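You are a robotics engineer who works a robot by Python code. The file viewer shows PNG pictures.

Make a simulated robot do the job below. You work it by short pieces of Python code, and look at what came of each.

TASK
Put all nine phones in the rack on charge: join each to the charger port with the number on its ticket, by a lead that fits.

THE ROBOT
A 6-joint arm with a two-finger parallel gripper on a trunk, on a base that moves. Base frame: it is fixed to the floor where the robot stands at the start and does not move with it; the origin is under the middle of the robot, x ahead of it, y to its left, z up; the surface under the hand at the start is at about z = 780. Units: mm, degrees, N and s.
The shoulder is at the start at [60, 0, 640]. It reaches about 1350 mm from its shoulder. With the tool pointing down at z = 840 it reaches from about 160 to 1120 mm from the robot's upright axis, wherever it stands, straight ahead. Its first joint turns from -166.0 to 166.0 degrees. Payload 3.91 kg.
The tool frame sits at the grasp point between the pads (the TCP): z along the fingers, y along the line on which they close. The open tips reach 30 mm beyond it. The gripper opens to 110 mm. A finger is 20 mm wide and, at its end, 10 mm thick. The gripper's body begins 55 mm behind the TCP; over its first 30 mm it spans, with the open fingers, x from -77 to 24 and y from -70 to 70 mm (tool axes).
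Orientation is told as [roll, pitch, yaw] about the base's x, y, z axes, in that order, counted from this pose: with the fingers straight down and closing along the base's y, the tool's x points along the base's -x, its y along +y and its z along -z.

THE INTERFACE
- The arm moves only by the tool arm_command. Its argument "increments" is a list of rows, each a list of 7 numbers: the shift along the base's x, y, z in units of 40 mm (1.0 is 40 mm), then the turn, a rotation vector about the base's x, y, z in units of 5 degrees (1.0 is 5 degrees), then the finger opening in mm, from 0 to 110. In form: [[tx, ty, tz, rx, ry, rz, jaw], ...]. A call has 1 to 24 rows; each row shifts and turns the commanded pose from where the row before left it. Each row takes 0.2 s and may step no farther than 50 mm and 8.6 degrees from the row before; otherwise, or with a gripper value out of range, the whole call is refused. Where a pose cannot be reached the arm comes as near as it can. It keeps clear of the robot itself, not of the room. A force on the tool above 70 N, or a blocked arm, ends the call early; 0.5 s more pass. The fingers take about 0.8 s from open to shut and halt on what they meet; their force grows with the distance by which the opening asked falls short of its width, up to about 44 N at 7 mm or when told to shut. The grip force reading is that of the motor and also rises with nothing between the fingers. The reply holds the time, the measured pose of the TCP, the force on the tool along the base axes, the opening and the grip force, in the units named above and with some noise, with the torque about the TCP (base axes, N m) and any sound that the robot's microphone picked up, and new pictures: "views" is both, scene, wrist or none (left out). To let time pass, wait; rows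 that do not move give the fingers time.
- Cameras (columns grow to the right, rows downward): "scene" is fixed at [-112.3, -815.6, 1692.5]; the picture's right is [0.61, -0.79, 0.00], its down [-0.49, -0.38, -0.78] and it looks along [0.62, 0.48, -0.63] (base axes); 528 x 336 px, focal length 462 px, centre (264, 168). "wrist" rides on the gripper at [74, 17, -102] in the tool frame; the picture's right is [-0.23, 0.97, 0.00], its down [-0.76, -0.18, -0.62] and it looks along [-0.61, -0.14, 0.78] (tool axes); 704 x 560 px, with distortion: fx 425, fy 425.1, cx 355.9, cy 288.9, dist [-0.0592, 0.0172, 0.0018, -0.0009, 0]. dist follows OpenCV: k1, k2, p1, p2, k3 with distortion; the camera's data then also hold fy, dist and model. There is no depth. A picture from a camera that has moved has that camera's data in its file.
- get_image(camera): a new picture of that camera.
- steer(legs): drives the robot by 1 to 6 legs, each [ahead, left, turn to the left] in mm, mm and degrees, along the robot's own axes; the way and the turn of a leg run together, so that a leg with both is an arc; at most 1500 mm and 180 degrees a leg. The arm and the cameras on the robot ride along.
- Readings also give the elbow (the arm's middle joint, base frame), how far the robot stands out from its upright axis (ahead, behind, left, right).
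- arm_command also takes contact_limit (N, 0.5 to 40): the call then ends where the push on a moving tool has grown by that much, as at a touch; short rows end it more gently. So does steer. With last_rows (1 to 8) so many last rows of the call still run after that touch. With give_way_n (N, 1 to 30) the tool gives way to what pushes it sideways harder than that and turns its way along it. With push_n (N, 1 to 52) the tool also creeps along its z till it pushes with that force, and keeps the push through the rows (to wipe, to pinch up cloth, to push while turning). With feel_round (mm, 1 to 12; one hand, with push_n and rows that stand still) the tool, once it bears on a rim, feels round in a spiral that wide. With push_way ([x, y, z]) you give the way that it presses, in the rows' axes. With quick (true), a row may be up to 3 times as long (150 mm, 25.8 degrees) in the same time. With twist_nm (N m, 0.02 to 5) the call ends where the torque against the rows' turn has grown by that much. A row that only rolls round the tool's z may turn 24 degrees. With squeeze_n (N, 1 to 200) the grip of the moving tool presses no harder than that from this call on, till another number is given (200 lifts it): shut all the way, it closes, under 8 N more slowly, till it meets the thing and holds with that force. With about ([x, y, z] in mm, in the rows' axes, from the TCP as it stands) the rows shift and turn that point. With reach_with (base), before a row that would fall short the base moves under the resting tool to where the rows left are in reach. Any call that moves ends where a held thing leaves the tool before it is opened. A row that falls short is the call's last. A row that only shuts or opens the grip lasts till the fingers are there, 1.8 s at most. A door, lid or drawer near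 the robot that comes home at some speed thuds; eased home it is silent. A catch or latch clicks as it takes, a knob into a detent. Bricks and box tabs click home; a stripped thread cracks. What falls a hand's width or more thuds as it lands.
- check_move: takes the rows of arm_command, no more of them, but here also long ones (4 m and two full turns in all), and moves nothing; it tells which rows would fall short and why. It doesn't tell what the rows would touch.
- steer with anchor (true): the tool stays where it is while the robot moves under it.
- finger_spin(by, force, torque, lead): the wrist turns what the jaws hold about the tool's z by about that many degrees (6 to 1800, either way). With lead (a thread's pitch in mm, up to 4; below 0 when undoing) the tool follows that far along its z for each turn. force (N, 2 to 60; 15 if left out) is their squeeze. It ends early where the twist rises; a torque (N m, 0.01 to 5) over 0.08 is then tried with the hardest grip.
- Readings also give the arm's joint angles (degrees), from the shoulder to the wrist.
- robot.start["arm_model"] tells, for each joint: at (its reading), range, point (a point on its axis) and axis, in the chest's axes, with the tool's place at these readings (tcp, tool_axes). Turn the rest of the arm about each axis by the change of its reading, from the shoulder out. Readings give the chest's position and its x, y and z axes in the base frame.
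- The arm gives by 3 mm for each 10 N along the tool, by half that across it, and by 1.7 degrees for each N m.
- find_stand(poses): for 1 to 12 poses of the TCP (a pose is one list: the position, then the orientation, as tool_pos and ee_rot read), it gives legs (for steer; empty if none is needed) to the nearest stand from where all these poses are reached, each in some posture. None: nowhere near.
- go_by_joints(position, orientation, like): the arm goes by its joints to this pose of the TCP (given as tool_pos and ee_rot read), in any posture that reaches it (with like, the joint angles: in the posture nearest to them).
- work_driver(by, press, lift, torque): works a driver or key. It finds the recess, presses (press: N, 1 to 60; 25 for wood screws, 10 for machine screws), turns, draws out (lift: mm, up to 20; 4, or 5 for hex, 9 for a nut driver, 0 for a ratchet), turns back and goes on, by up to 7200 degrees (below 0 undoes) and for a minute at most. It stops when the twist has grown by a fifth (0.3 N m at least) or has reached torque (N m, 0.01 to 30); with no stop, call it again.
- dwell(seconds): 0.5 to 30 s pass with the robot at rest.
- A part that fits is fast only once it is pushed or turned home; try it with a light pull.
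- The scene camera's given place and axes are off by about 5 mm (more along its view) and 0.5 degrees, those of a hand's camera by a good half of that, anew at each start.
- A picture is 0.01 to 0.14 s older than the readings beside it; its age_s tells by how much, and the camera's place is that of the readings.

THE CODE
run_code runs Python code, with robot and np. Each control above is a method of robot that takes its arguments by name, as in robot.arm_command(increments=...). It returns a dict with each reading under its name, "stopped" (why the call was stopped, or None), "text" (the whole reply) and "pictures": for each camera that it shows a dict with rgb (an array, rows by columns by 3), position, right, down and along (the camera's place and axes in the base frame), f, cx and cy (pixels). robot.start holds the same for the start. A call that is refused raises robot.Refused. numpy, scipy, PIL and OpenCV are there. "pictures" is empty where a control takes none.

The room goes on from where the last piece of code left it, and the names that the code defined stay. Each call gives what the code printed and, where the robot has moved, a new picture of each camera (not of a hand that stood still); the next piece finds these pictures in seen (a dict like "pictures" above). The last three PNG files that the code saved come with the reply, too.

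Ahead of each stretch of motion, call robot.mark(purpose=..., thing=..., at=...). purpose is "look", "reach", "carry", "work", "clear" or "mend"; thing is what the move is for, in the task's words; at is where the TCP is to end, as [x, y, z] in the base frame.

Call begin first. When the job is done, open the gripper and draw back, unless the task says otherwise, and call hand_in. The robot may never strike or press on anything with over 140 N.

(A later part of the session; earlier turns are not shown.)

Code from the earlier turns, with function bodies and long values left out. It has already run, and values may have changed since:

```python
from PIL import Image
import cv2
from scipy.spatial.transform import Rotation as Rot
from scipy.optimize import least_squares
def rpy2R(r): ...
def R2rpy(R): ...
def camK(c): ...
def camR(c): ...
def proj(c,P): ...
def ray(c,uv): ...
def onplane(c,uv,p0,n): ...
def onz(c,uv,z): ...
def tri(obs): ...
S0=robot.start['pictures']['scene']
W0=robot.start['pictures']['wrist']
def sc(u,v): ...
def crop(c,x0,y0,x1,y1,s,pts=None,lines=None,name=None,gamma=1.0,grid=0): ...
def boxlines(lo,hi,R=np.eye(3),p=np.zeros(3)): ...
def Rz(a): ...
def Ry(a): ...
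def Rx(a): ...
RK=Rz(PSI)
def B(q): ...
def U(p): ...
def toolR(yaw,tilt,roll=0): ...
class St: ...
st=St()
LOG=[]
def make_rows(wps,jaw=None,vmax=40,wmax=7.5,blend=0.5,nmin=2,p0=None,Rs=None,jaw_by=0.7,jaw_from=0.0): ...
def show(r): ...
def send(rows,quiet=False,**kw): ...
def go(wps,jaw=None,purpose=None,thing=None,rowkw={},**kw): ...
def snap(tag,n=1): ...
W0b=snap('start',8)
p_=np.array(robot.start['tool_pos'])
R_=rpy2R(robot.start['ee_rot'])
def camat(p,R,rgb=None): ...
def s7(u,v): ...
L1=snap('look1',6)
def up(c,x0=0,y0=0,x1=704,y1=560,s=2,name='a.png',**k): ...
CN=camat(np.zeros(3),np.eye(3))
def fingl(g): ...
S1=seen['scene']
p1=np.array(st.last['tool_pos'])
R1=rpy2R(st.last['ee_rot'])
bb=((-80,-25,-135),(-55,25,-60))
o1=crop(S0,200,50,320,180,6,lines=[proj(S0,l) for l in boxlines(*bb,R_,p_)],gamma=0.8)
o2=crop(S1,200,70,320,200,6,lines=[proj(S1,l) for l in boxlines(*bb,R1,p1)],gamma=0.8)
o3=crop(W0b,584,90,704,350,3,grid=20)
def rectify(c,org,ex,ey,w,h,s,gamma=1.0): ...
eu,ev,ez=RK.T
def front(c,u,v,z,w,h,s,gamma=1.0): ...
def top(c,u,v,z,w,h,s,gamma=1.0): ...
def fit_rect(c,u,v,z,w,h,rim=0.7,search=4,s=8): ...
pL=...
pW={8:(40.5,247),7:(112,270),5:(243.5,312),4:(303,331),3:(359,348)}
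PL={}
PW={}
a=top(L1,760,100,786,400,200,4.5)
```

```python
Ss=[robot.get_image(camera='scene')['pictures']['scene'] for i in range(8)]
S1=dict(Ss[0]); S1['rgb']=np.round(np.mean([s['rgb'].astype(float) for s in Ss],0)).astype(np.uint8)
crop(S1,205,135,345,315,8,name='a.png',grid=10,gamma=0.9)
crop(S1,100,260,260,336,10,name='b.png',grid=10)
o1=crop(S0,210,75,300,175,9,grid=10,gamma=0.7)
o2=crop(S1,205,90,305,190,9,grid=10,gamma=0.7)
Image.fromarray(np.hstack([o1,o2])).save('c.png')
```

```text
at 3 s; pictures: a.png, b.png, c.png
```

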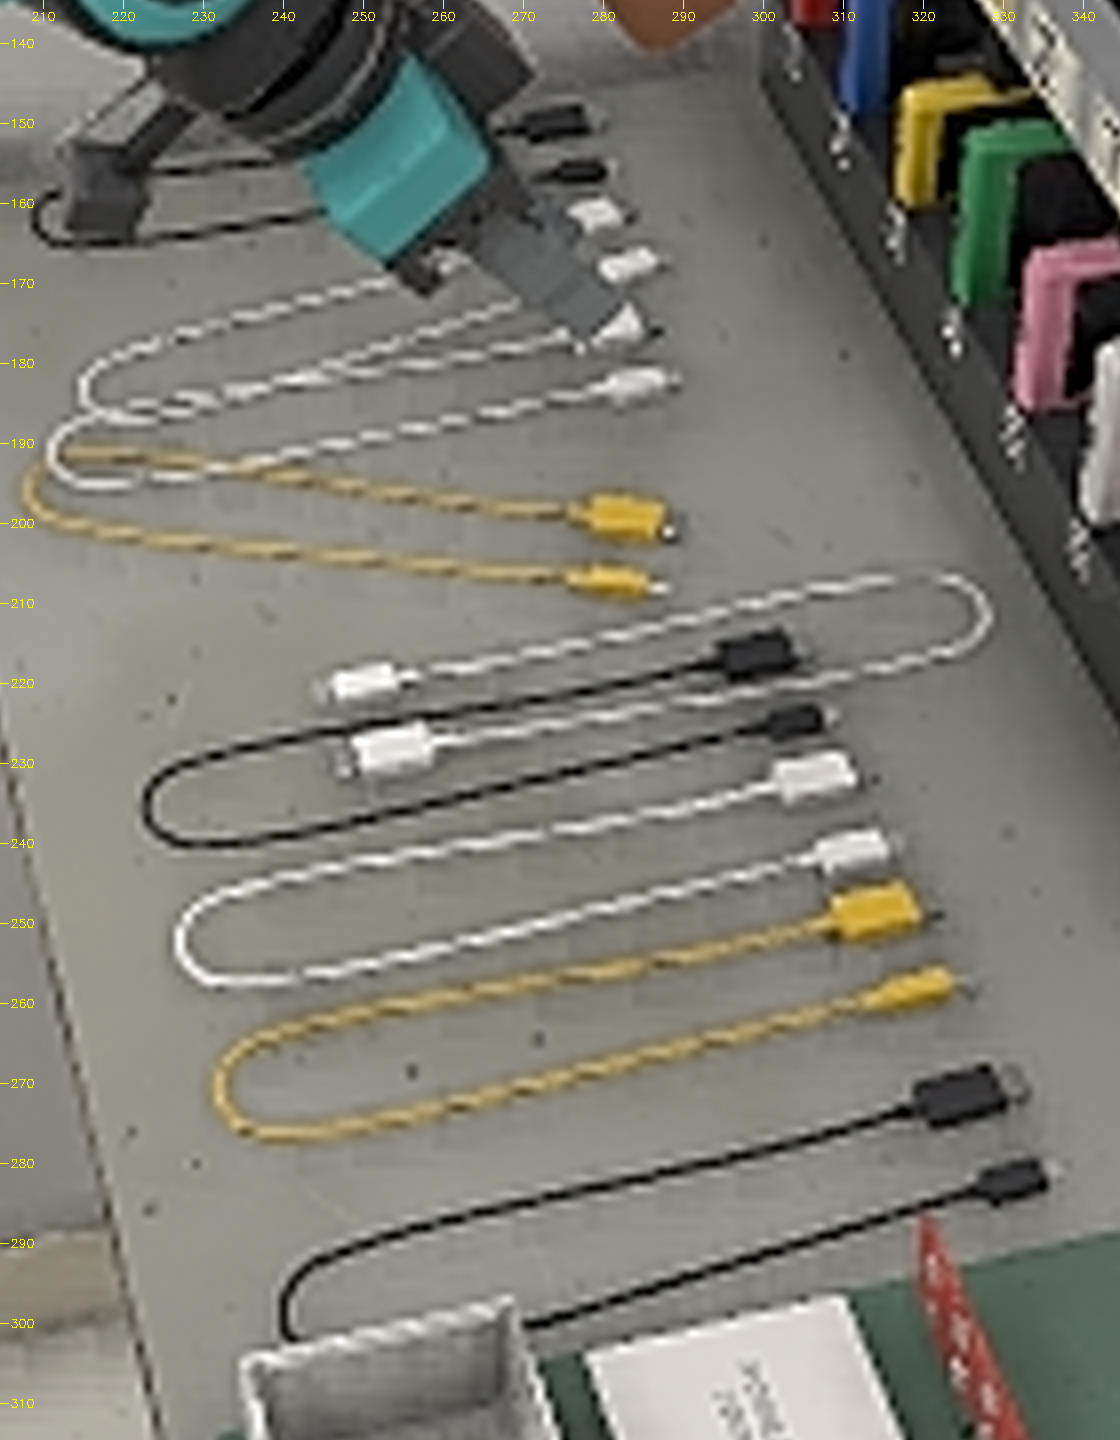

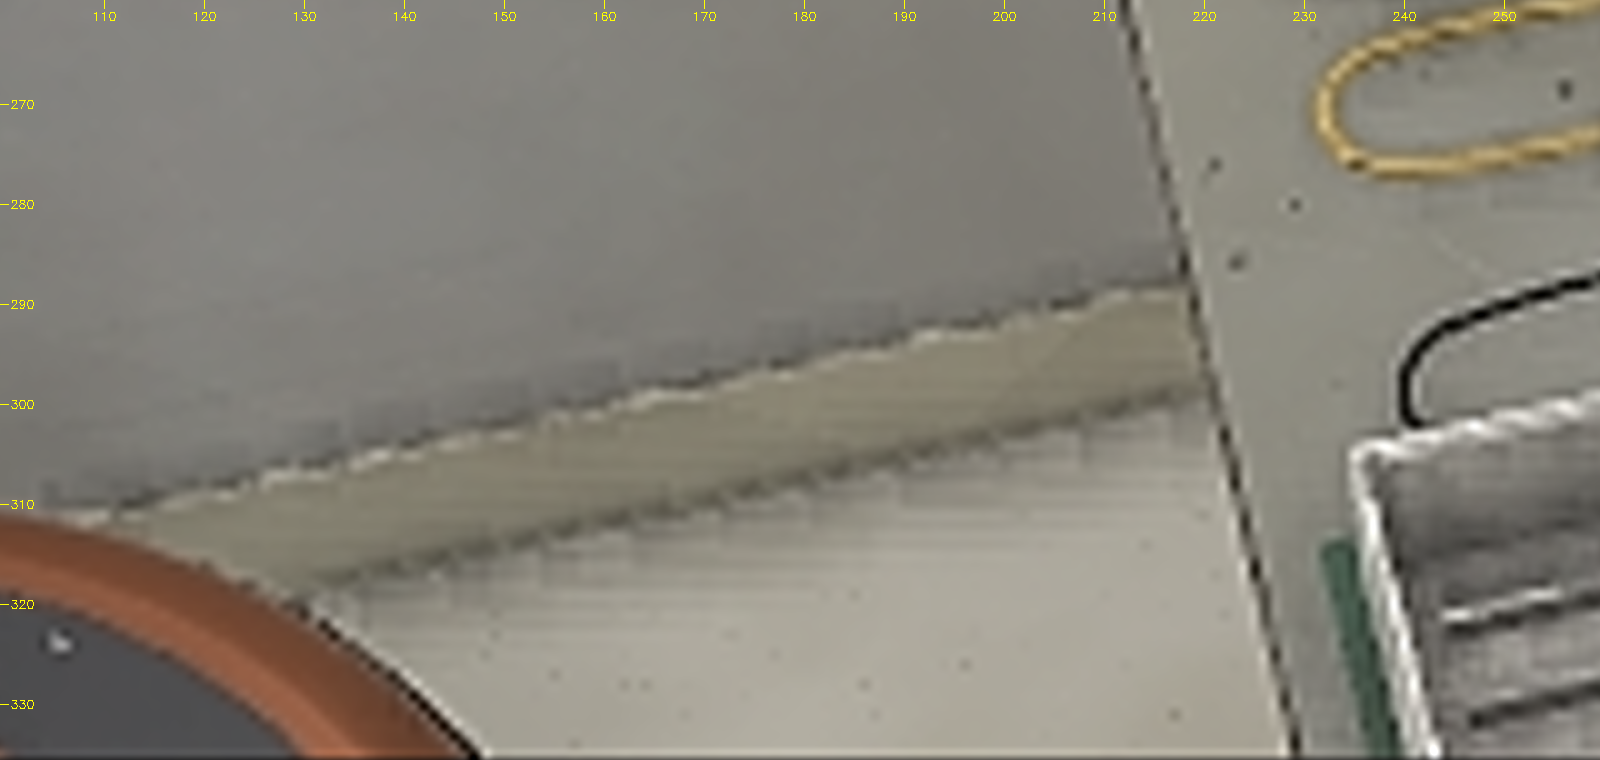

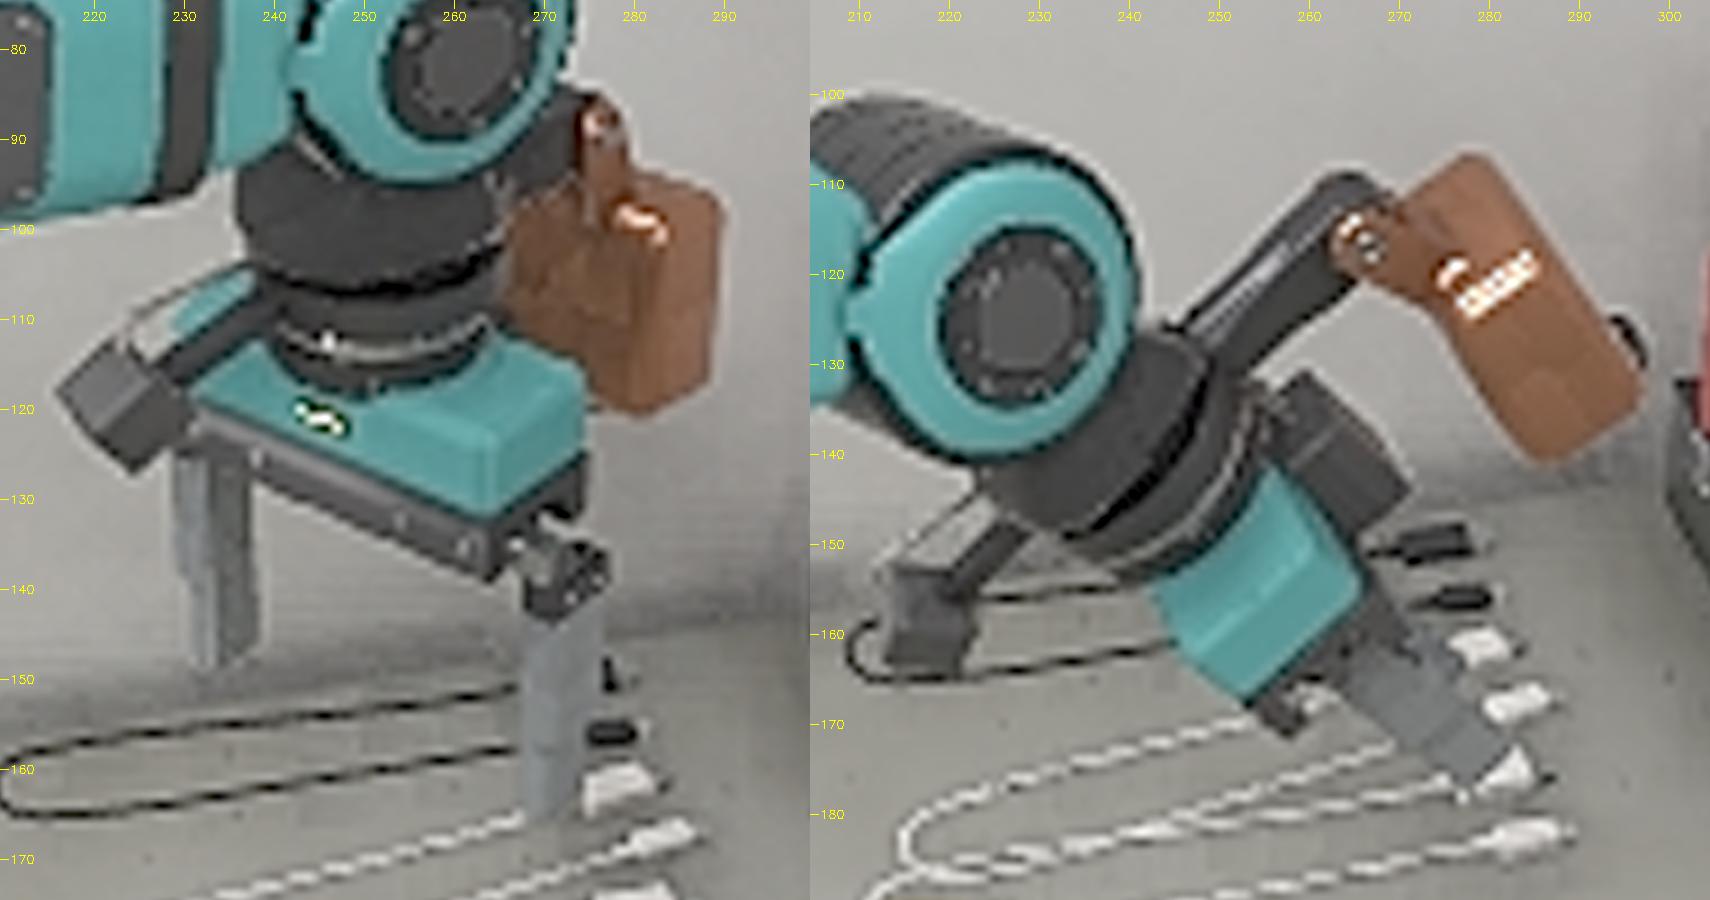

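```python
ZT=788.
def s8(u,v,x0=205,y0=135,s=8): return np.array([x0-0.5+(u+0.5)/s,y0-0.5+(v+0.5)/s])
def tv(x,y): # top view picture b.png of W0 at z=786 -> wrist pixel
    return proj(W0b,B([700+(588-y)/2.8,205-(x-896)/2.8,786]))[0]
cor={'k2s':((232,422),(582,171)),'w4s':((413,422),(628,263)),'w3s':((605,472),(636,383)),'y2A':((807,542),(625,516)),'y2s':((893,578),(614,581)),'w2s':((964,855),(364,680)),'k1A':((1024,478),(756,655)),'k1s':((1117,471),(795,721)),'w1A':((1195,478),(815,775)),'w1s':((1288,476),(853,850)),'y1A':((1366,478),(877,908)),'y1s':((1459,475),(920,986))}
P3=[];P2=[]
for k,(a,b) in cor.items():
    P3.append(onz(W0b,tv(*a),ZT+4)[0]);P2.append(s8(*b)); print(k,U(P3[-1]))
ca=lambda u,v:s8(u,v,210,75,9); cb=lambda u,v:s8(u-810,v,205,90,9)
# finger tip centres
P3+=[p_+R_@np.array([0,60,28]),p_+R_@np.array([0,-60,28]),p1+R1@np.array([0,-24,29])];P2+=[ca(217,655),ca(553,805),cb(1490,768)]
P3=np.array(P3);P2=np.array(P2)
def adj(c,x):
    c=dict(c); M=camR(c)@Rot.from_rotvec(np.radians(x[3:])).as_matrix(); c['right'],c['down'],c['along']=M; c['position']=c['position']+x[:3]; return c
f=lambda x:np.r_[(proj(adj(S0,x),P3)-P2).ravel()/0.5,x[:3]/6,x[3:]/0.5]
SX=least_squares(f,np.zeros(6)).x; print(SX,(proj(adj(S0,SX),P3)-P2).T)
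SC=adj(S1,SX)
print('skirting bottom',U(onz(SC,[s8(300,597,100,260,10),s8(1200,392,100,260,10)],0)))
print('table left edge',U(onz(SC,[s8(500,98),s8(755,72),(191,159.5)],ZT)))
print('table front edge',U(onz(SC,[(191,159.5),(229,335)],ZT)))
print('table back edge',U(onz(SC,[sc(1270,905),sc(1375,1040)],ZT)))
q=U(onplane(SC,[(362,0),(350,100)],B([0,520,0]),ev));print('wall corner if v=520',q)
def camtool(c,p,R):
    c=dict(c); c['position']=R.T@(c['position']-p); M=camR(c)@R; c['right'],c['down'],c['along']=M; return c
Ta=camtool(SC,p_,R_);Tb=camtool(SC,p1,R1)
print('pivot screw',tri([(Ta,ca(603,125)),(Tb,cb(1368,245))]))
print('brown low near corner',tri([(Ta,ca(640,418)),(Tb,cb(1545,465))]))
print('brown low far corner',tri([(Ta,ca(712,375)),(Tb,cb(1645,398))]))
print('brown top far corner',tri([(Ta,ca(727,215)),(Tb,cb(1540,262))]))
print('brown top near corner',tri([(Ta,ca(652,245)),(Tb,cb(1455,315))]))
print('dark block',onplane(Tb,[cb(1412,488),cb(1305,370)],[0,-15,0],[0,1,0]),onplane(Tb,[cb(1305,370)],[0,15,0],[0,1,0]))
print('camera corners',onplane(Tb,[cb(886,665),cb(965,675),cb(890,600)],[0,3,0],[0,1,0]),onplane(Ta,[ca(55,392),ca(135,473),ca(110,340)],[0,10,0],[0,1,0]))
print('j5 cap',tri([(Ta,ca(460,62)),(Tb,cb(1027,318))]))
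print('k0A,k0s',U(onz(SC,[s8(960,1096),s8(1012,1181)],ZT+4)))
print('sign',U(onz(SC,[(323.5,303),(335.5,329)],ZT)), 'mat',U(onz(SC,[(345,288.5),(232,314)],ZT)))
```

```text
k2s [755.46 437.44 792.  ]
w4s [755.46 374.01 792.  ]
w3s [737.94 306.73 792.  ]
y2A [713.41 235.94 792.  ]
y2s [700.79 205.81 792.  ]
w2s [603.72 180.93 792.  ]
k1A [735.84 159.9  792.  ]
k1s [738.29 127.31 792.  ]
w1A [735.84  99.98 792.  ]
w1s [736.54  67.39 792.  ]
y1A [735.84  40.05 792.  ]
y1s [736.89   7.46 792.  ]
[ 20.38  14.04 -11.02  -0.54   0.01   0.2 ] [[-0.18 -0.13 -0.14  0.32  0.54  0.26 -0.08 -0.21 -0.21 -0.53 -0.15 -0.63  0.6  -0.07  0.65]
 [ 0.24  0.59  0.08  0.38  0.07  0.38 -0.45 -0.67 -0.09 -0.68 -0.17 -0.46 -0.19  0.14  0.89]]
skirting bottom [[151.64 529.89   0.  ]
 [531.75 529.45   0.  ]]
table left edge [[739.57 500.95 788.  ]
 [846.81 489.91 788.  ]
 [487.2  500.26 788.  ]]
table front edge [[ 487.2   500.26  788.  ]
 [ 477.45 -139.98  788.  ]]
table back edge [[1008.1   -75.24  788.  ]
 [1011.59 -160.42  788.  ]]
wall corner if v=520 [[1028.13  520.   1235.46]
 [1029.38  520.    908.34]]
pivot screw (array([ -84.44,  -13.65, -130.29]), [array([0.2, 0.4]), array([-0.3, -0.4])])
brown low near corner (array([-76.07, -32.65, -50.27]), [array([-0.1, -0.3]), array([0.2, 0.3])])
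brown low far corner (array([-107.79,  -35.44,  -48.45]), [array([0. , 0.1]), array([-0.1, -0.1])])
brown top far corner (array([-113.53,  -33.38,  -99.87]), [array([-0.4, -1. ]), array([0.7, 0.9])])
brown top near corner (array([ -87.65,  -26.41, -100.03]), [array([-0.5, -1. ]), array([0.7, 1. ])])
dark block [[ -44.52  -15.    -61.34]
 [ -49.36  -15.   -114.15]] [[-43.5   15.   -91.94]]
camera corners [[  89.79    3.   -121.89]
 [  78.79    3.   -101.79]
 [  74.43    3.   -136.57]] [[ 109.18   10.   -134.64]
 [  83.18   10.    -97.52]
 [  88.63   10.   -139.39]]
j5 cap (array([ -13.12,  -19.47, -184.34]), [array([-0.4, -0.9]), array([0.6, 0.8])])
k0A,k0s [[734.34 -37.91 792.  ]
 [737.75 -71.51 792.  ]]
sign [[ 701.11 -118.37  788.  ]
 [ 702.35 -187.25  788.  ]] mat [[763.88 -94.36 788.  ]
 [494.49 -91.03 788.  ]]
at 3 s; pictures: none, as the robot has not moved
```

```python
APEX=np.array([10,0,30.])
def pose_apex(q,yaw,tilt,roll=0):
    R=toolR(yaw,tilt,roll); return (B(q)-R@APEX,R)
def mpose(r=None):
    r=r or st.last; return np.array(r['tool_pos']),rpy2R(r['ee_rot'])
def apex(r=None):
    p,R=mpose(r); return U(p+R@APEX)
w1=pose_apex([735,469,ZT+38],0,45)
wm=pose_apex([705,420,ZT+110],0,44)
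rows,_=make_rows([wm,w1],jaw=26)
print(robot.check_move(increments=rows)['text'])
r=go([wm,w1],jaw=26,purpose='reach',thing='big plug of the left black lead',rowkw=dict(vmax=36,blend=1.5))
C=snap('k2A pre',4); print(apex())
up(C,0,0,704,420,2.4,name='a.png',gamma=0.8)
```

```text
every row is in reach
t 5.9 stop None | rack [718.79 465.37 860.8 ] err [-2.07 -3.63  6.52] rot err [1.78 0.39 1.36] | F [ -4.45 -18.45   8.5 ] T [1.2  0.17 0.95] gap 25.6 gf 0.1 J [-1.5, 11.4, 0.0, 105.2, -47.3, 33.9, 71.4]
    joints allow a turn about the tool's z of: [100.0, -240.0]
[732.72 466.58 832.44]
at 6 s; pictures: scene, wrist, a.png
```

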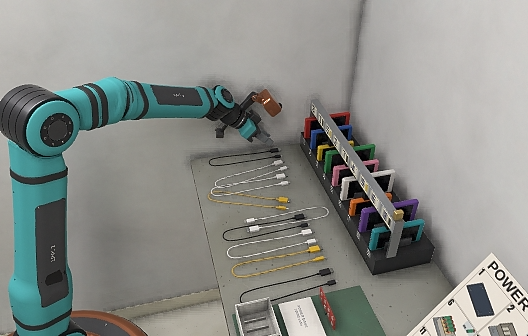

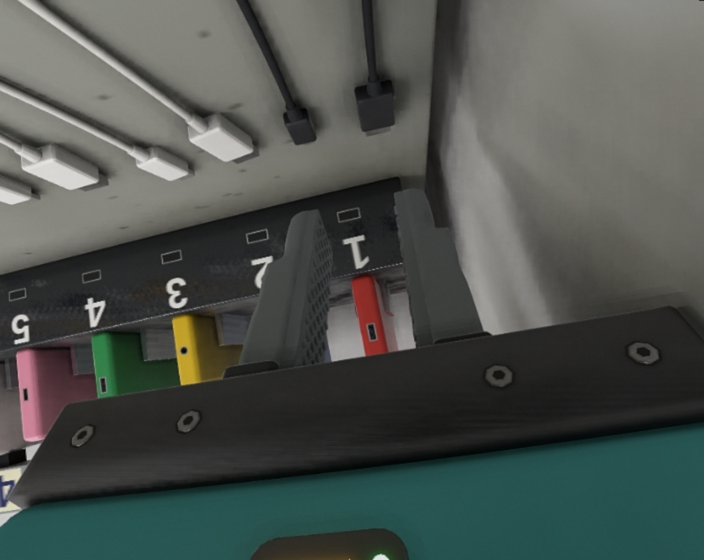

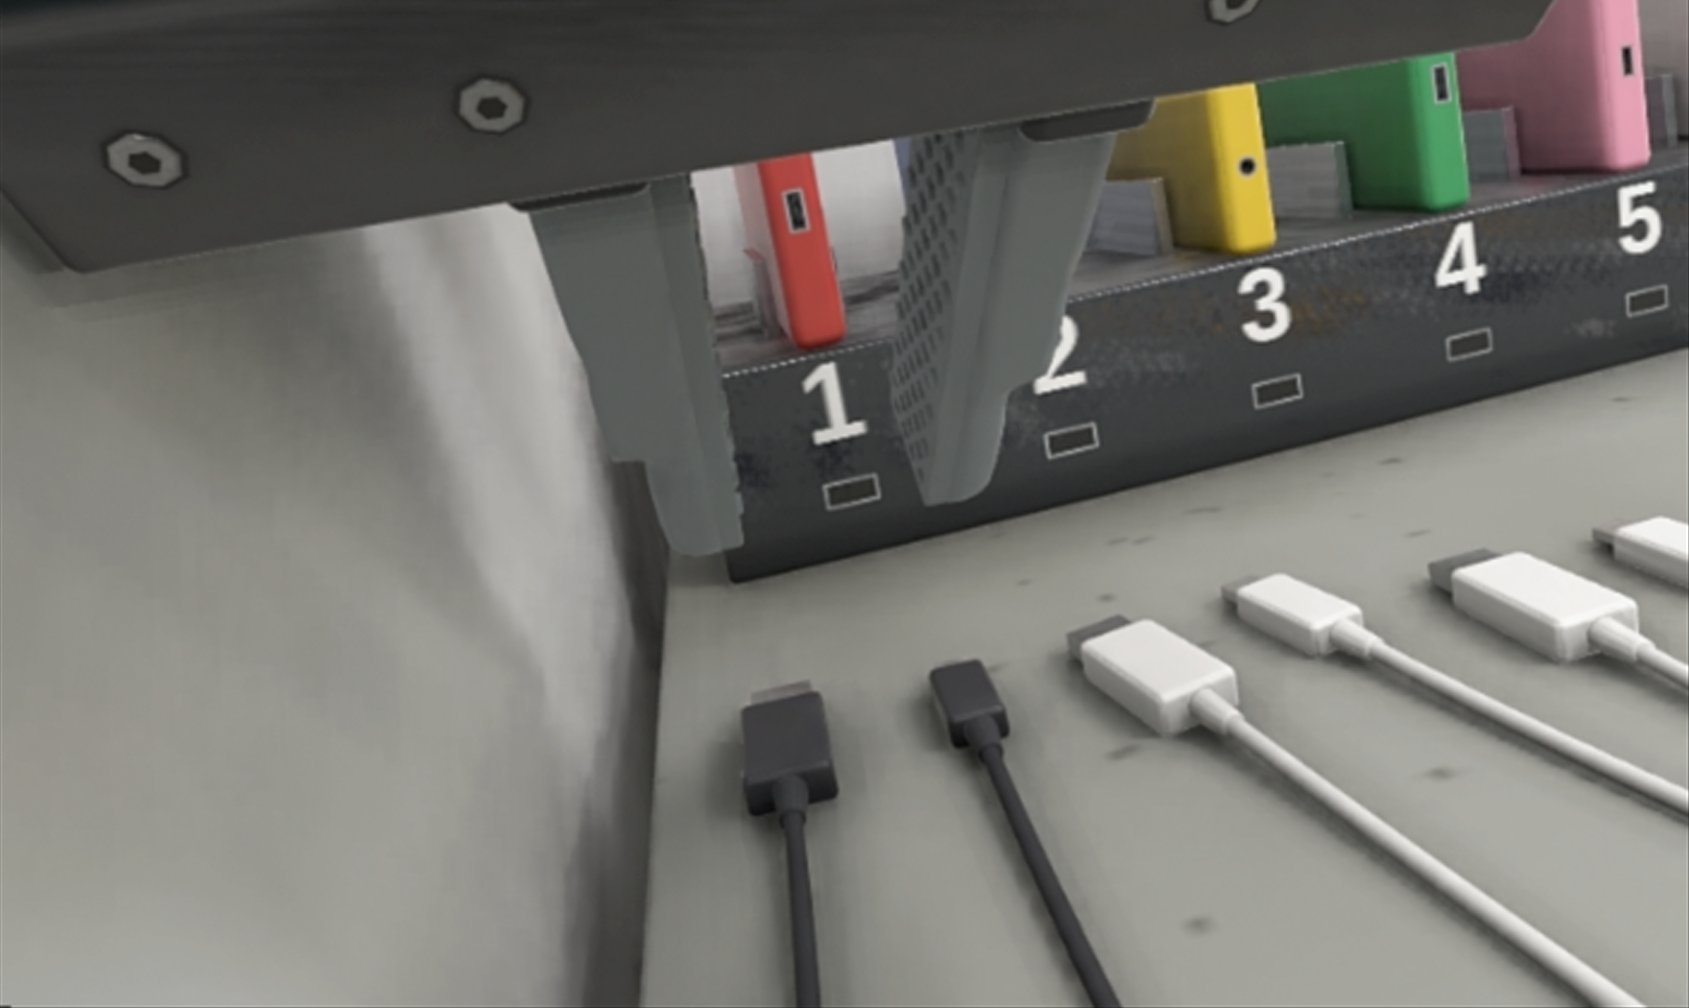

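```python
w1=pose_apex([735,461,ZT+36],10,45,2)
r=go([w1],jaw=30,purpose='mend',thing='hand off the wall, above the big plug of the left black lead')
C2=snap('k2A pre2',4); print(apex())
crop(C2,100,40,440,230,5,name='a.png',gamma=0.8,grid=20)
```

```text
t 7.0 stop None | rack [721.  457.5 854.4] err [-0.25 -0.07  2.13] rot err [-0.2  -0.26 -0.23] | F [-0.12  0.16  0.3 ] T [-0.03  0.    0.04] gap 29.8 gf 0.2 J [0.7, 10.1, 0.0, 107.6, -43.0, 26.0, 60.6]
    joints allow a turn about the tool's z of: [110.0, -230.0]
[734.9  460.78 826.19]
at 7 s; pictures: scene, wrist, a.png
```

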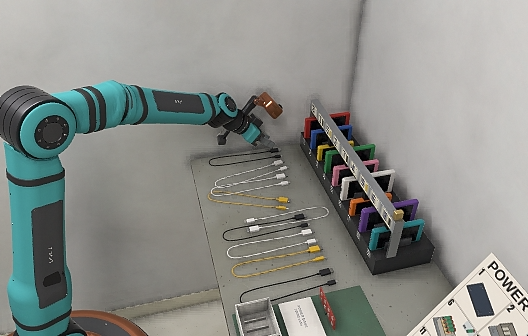

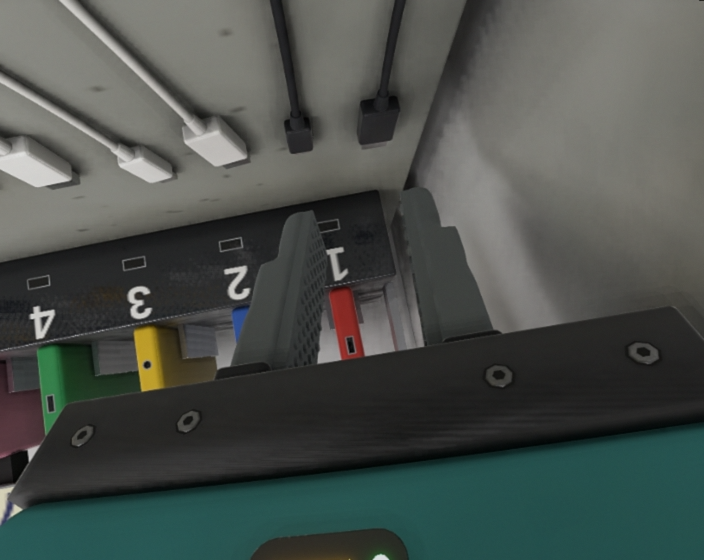

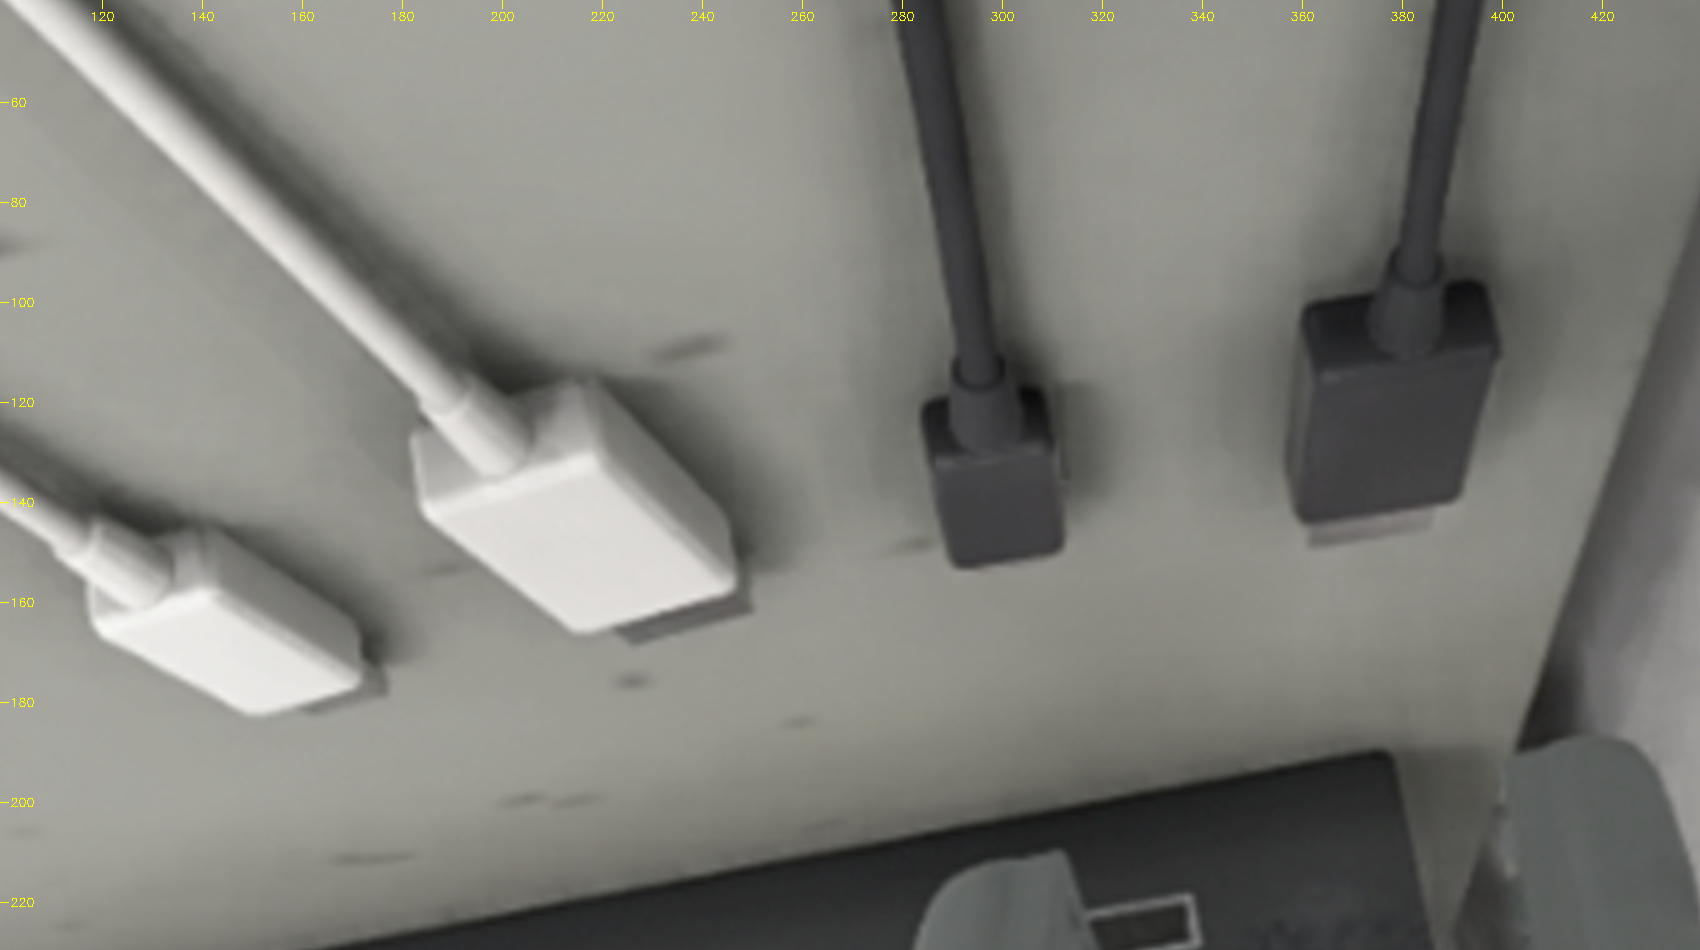

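```python
def fit_rect2(c,q,w,h,rim=0.7,search=5):
    q,s_,px=fit_rect(c,*q,w,h,rim,search,s=10); return q,s_,px
OBS=[]  # (pic, port, pixel)
for c,ks in ((W0b,[3,4,5,7,8]),(L1,range(1,10)),(C,[1,2,3,4,5]),(C2,[2,3,4])):
    for k in ks:
        q,s_,px=fit_rect2(c,(843,441-60*(k-1),805),12.6,5.1); OBS.append((c,k,px)); print(c['tag'],k,q,round(s_,2))
def portpos(x,k): return np.array([x[0]+np.radians(x[3])*60*(k-5),x[1]-x[4]*(k-5),x[2]])
pics=[W0b,L1,C,C2]
def adjc(c,x):  # pose correction: shift, rotation about the TCP
    c=dict(c); Rr=Rot.from_rotvec(np.radians(x[3:])).as_matrix(); M=camR(c)@Rr.T; c['right'],c['down'],c['along']=M
    c['position']=c['cmd_p']+Rr@(c['position']-c['cmd_p'])+x[:3]; return c
def f(x):
    res=[]
    cs={c['tag']:adjc(c,x[5+6*i:11+6*i]) for i,c in enumerate(pics)}
    for c,k,px in OBS: res+=list((proj(cs[c['tag']],B(portpos(x,k)))[0]-px)/0.2)
    for i in range(len(pics)): res+=list(x[5+6*i:8+6*i]/0.5)+list(x[8+6*i:11+6*i]/0.15)
    return np.array(res)
s=least_squares(f,np.r_[843,201,805,0,60,np.zeros(6*len(pics))]); print(s.x[:5]); print(s.x[5:].reshape(-1,6)); print(np.abs(s.fun[:2*len(OBS)]).max()*0.2)
print(np.sqrt(np.diag(np.linalg.inv(s.jac.T@s.jac)))[:5])
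ADJ={c['tag']:adjc(c,s.x[5+6*i:11+6*i]) for i,c in enumerate(pics)}
```

```text
start 3 [843.  323.  804.4] 0.78
start 4 [843.  262.9 804.2] 0.79
start 5 [843.  202.9 804. ] 0.81
start 7 [843.   82.2 803.6] 0.83
start 8 [843.   21.7 803.3] 0.84
look1 1 [843.  439.9 805.5] 0.89
look1 2 [843.  380.6 805.4] 0.9
look1 3 [843.  321.  805.4] 0.9
look1 4 [843.  261.4 805.4] 0.89
look1 5 [843.  201.7 805.4] 0.89
look1 6 [843.  141.9 805.4] 0.88
look1 7 [843.   81.9 805.5] 0.89
look1 8 [843.   22.  805.4] 0.9
look1 9 [843.  -38.1 805.4] 0.87
k2A pre 1 [843.  446.  802.7] 0.33
k2A pre 2 [843.  380.4 802.7] 0.29
k2A pre 3 [843.  321.3 802.6] 0.29
k2A pre 4 [843.  261.9 802.6] 0.26
k2A pre 5 [843. 196. 800.] 0.2
k2A pre2 2 [843.  386.  802.5] 0.36
k2A pre2 3 [843.  326.  802.6] 0.3
k2A pre2 4 [843.  260.5 802.6] 0.29
[842.29 204.76 802.94   0.03  60.51]
[[-0.57  1.32  0.68  0.13  0.1   0.25]
 [-1.51  3.    1.1   0.41  0.24  0.32]
 [ 2.57 -0.41 -1.21 -0.22  0.22  0.43]
 [-0.49 -3.91 -0.58  0.18 -0.19  1.  ]]
3.881908037012181
[0.71 0.47 0.46 0.1  0.12]
at 7 s; pictures: none, as the robot has not moved
```

```python
ims=[np.hstack([front(c,843,441-60*(k-1),805,30,20,12,0.7) for k in ks]) for c,ks in ((L1,[1,2,3,4,5]),(C,[1,2,3,4,5]),(C2,[1,2,3,4,5]))]
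ims.append(np.hstack([front(c,848,441-60*(k-1),z,30,20,12,0.8) for c,k,z in ((C,1,878),(C2,1,878),(C,3,866),(C,4,878),(C,5,874))]))
Image.fromarray(np.vstack(ims)).save('a.png')
```

```text
at 7 s; pictures: a.png
```

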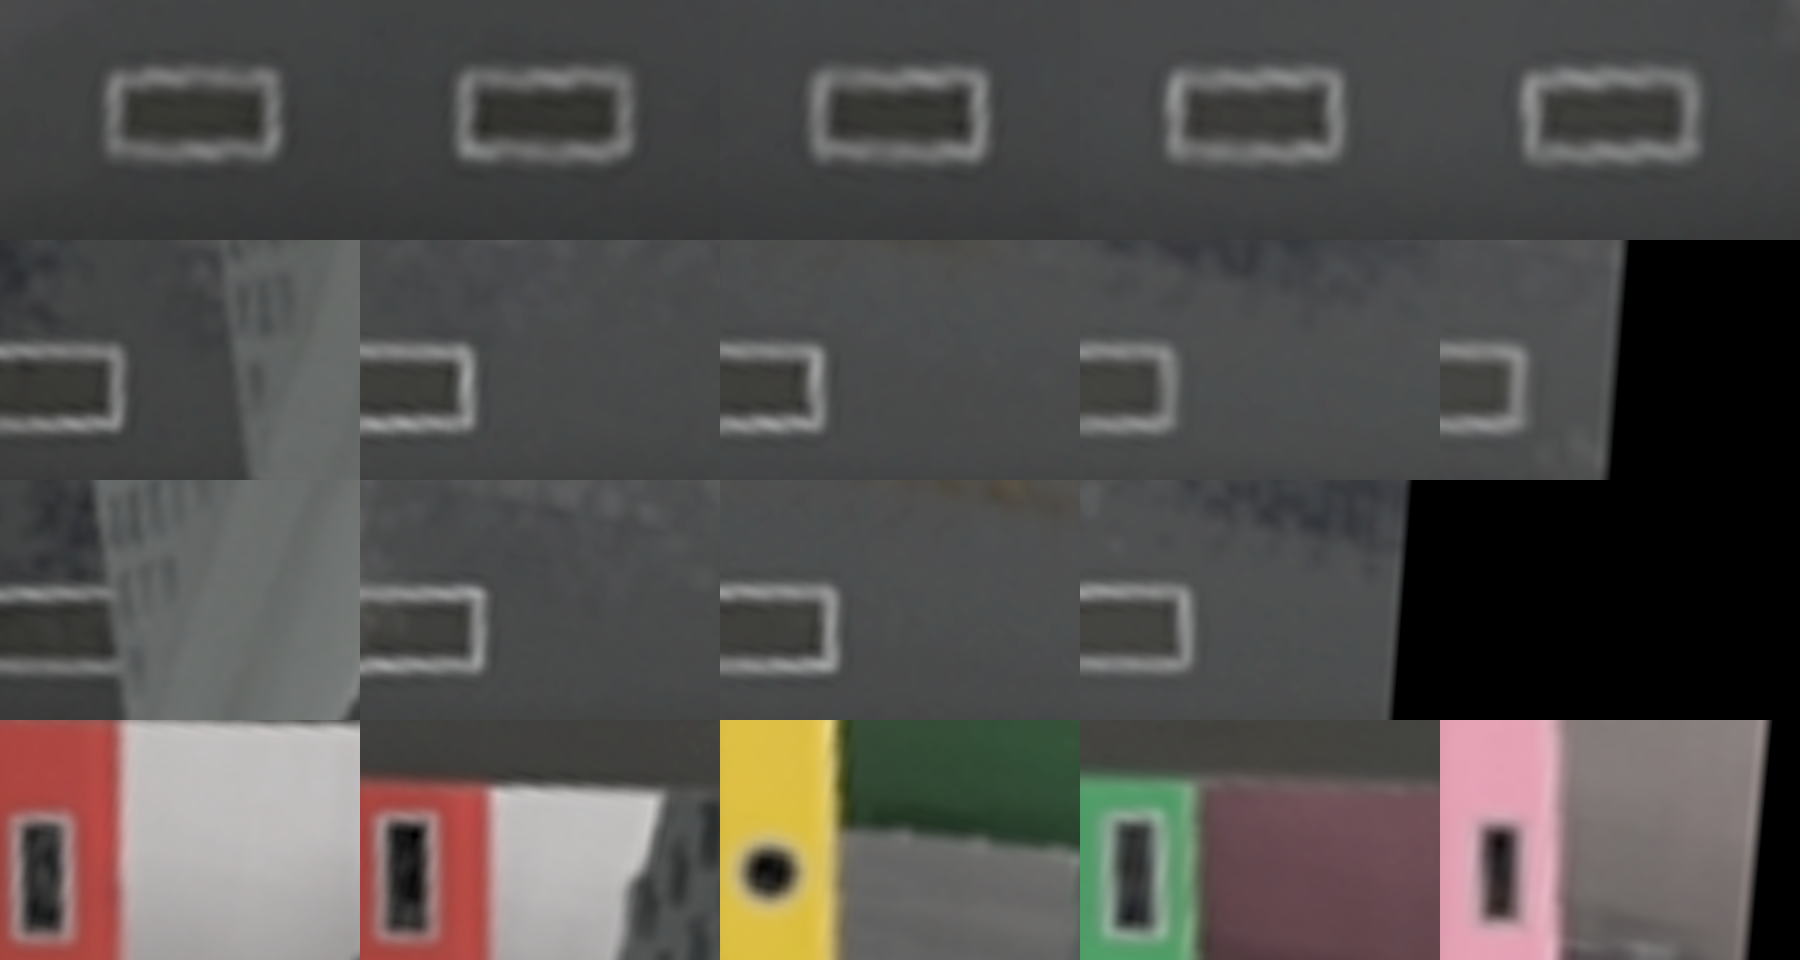

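```python
for l in LOG: print({k:l[2][k] for k in ('robot x, y, heading','chest position','chest axes','elbow')})
Ss=[robot.get_image(camera='scene')['pictures']['scene'] for i in range(6)]
S2=dict(SC); S2['rgb']=np.round(np.mean([s['rgb'].astype(float) for s in Ss],0)).astype(np.uint8)
d=np.abs(S2['rgb'].astype(int)-S1['rgb'].astype(int)).clip(0,60)*4
Image.fromarray(d.astype(np.uint8)).resize((1584,1008),Image.NEAREST).save('a.png')
p2,R2=mpose()
crop(S2,190,70,320,180,10,lines=[proj(S2,p2+l@R2.T) for l in fingl(30)+boxlines((-24,-52,-90),(24,52,-55))+boxlines((-115,-35,-115),(-76,35,-48))],name='b.png',grid=10,gamma=0.8)
for c in (W0b,L1,C,C2): print(U(c['position']))
for c,ks in ((C,[1,2,3,4]),(C2,[2,3,4])):
    for k in ks:
        q,s_,px=fit_rect2(c,(843,453-60*(k-1),803),12.6,5.1); print(c['tag'],k,q,round(s_,2))
print(U(onz(C2,[(418,140),(440,80),(465,5)],788)))
```

```text
{'robot x, y, heading': [-0.5, 1.5, -0.3], 'chest position': [61.3, -0.4, 638.8], 'chest axes': [[1.0, 0.0, -0.0023], [0.0, 1.0, 0.0005], [0.0023, -0.0005, 1.0]], 'elbow': [31.1, 8.3, 1236.9]}
{'robot x, y, heading': [-0.8, 1.3, -0.3], 'chest position': [60.5, -0.9, 640.0], 'chest axes': [[1.0, -0.0008, -0.002], [0.0008, 1.0, 0.001], [0.002, -0.001, 1.0]], 'elbow': [219.6, 3.4, 1209.4]}
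{'robot x, y, heading': [-0.4, 1.6, -0.3], 'chest position': [62.2, -0.1, 638.0], 'chest axes': [[1.0, 0.0003, -0.0038], [-0.0003, 1.0, 0.0001], [0.0038, -0.0001, 1.0]], 'elbow': [210.1, -2.8, 1213.2]}
[ 555.66  192.02 1105.3 ]
[542.38 199.77 994.8 ]
[594.28 477.57 882.8 ]
[594.26 453.45 874.8 ]
k2A pre 1 [843.  452.8 802.7] 0.93
k2A pre 2 [843.  393.8 802.7] 0.93
k2A pre 3 [843.  334.6 802.7] 0.93
k2A pre 4 [843.  275.3 802.7] 0.93
k2A pre2 2 [843.  392.7 802.5] 0.92
k2A pre2 3 [843.  333.4 802.6] 0.94
k2A pre2 4 [843.  273.9 802.7] 0.93
[[780.05 501.41 788.  ]
 [734.18 502.53 788.  ]
 [699.09 502.61 788.  ]]
at 7 s; pictures: a.png, b.png
```

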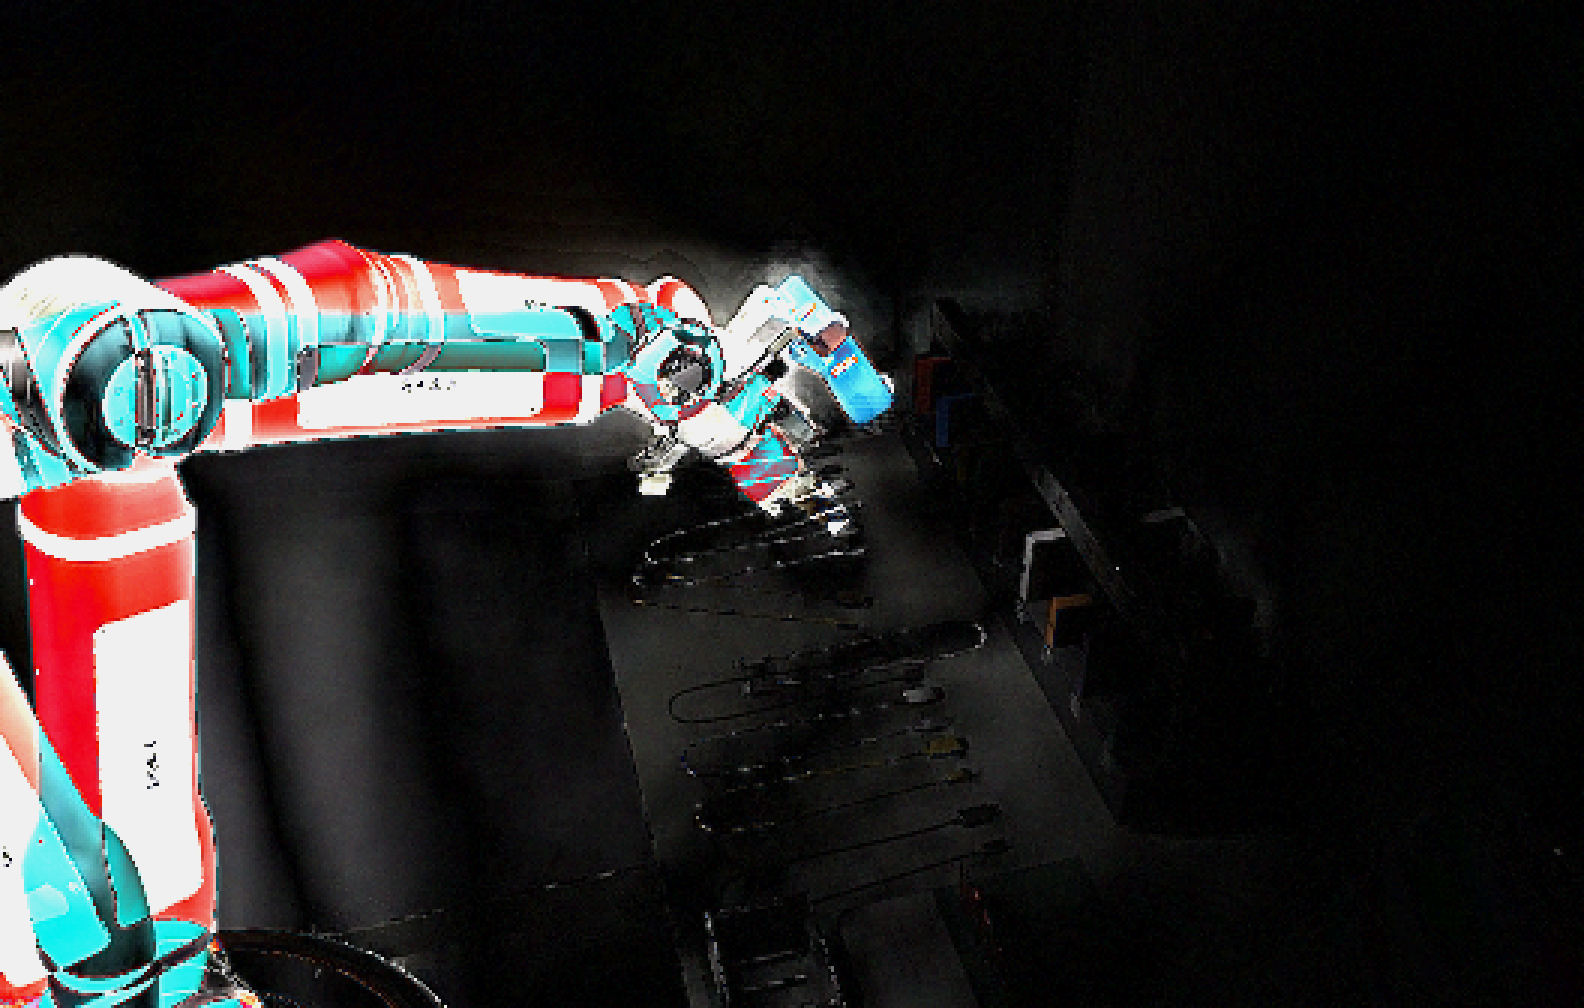

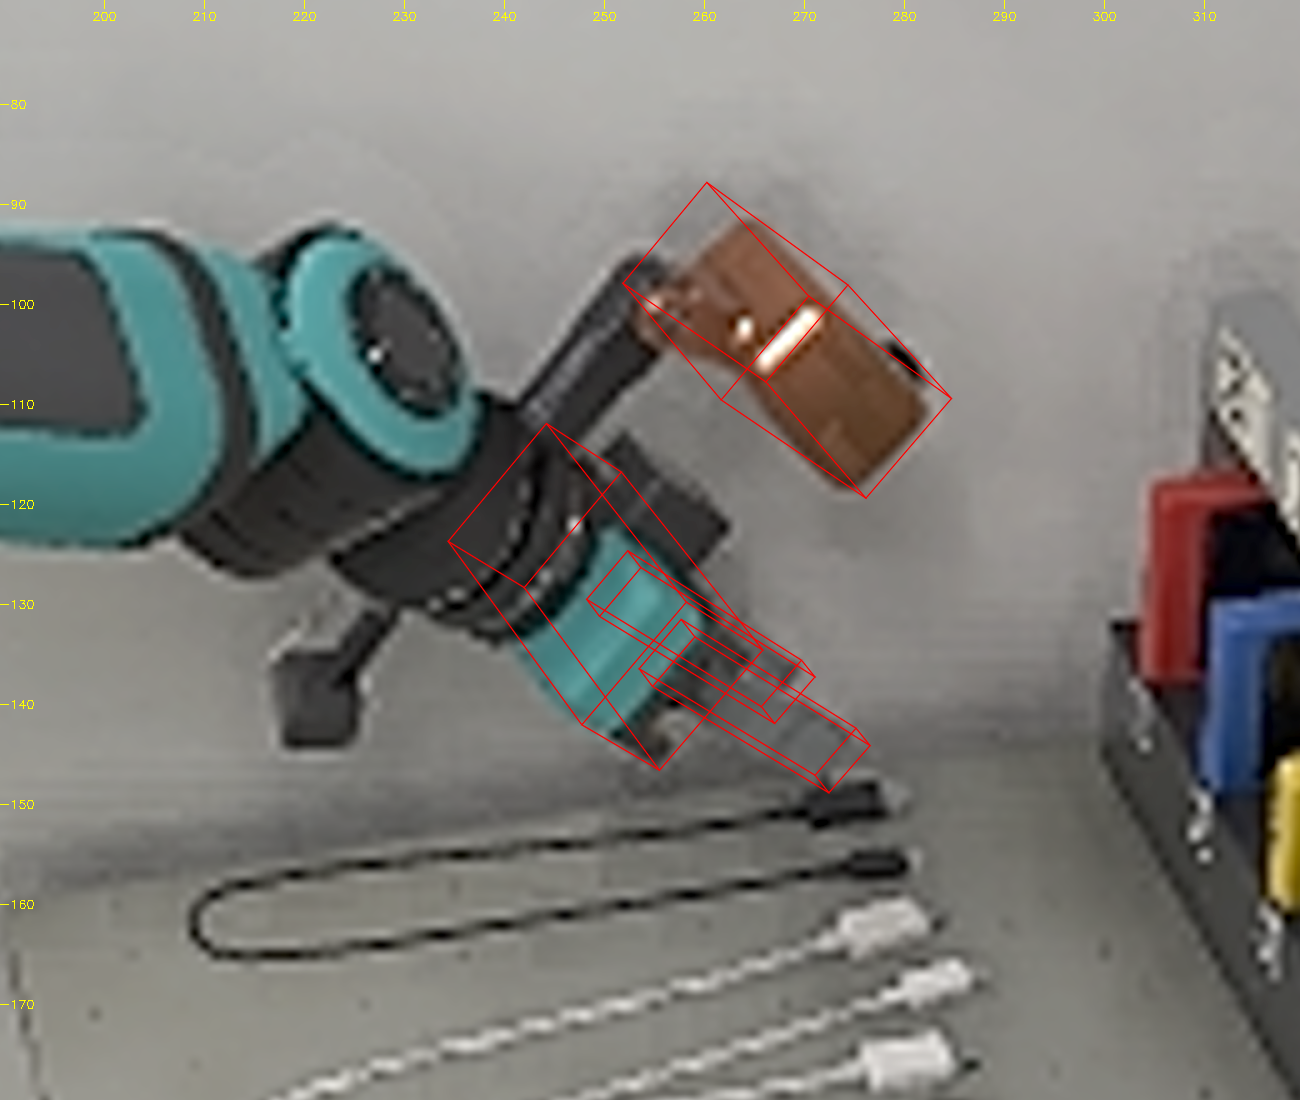

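```python
OBS=[]
for c,ks,v1,dv,z in ((W0b,[3,4,5,7,8],443.5,60.25,804),(L1,range(1,10),440,59.75,805.4),(C,[1,2,3,4],453,59.2,802.7),(C2,[2,3,4],452,59.4,802.6)):
    for k in ks:
        q,s_,px=fit_rect2(c,(843,v1-dv*(k-1),z),12.2,5.0,search=2); OBS.append((c,k,px))
ims=[top(c,770,400,780,220,160,4,1.0) for c in (W0b,L1,C,C2)]
ims=[np.clip((i.astype(float)-70)*2.2,0,255).astype(np.uint8) for i in ims]
Image.fromarray(np.vstack([np.hstack(ims[:2]),np.hstack(ims[2:])])).save('a.png')
ims=[top(c,790,170,780,420,110,4,1.0) for c in (W0b,L1)]
ims=[np.clip((i.astype(float)-70)*2.2,0,255).astype(np.uint8) for i in ims]
Image.fromarray(np.vstack(ims)).save('b.png')
```

```text
at 7 s; pictures: a.png, b.png
```

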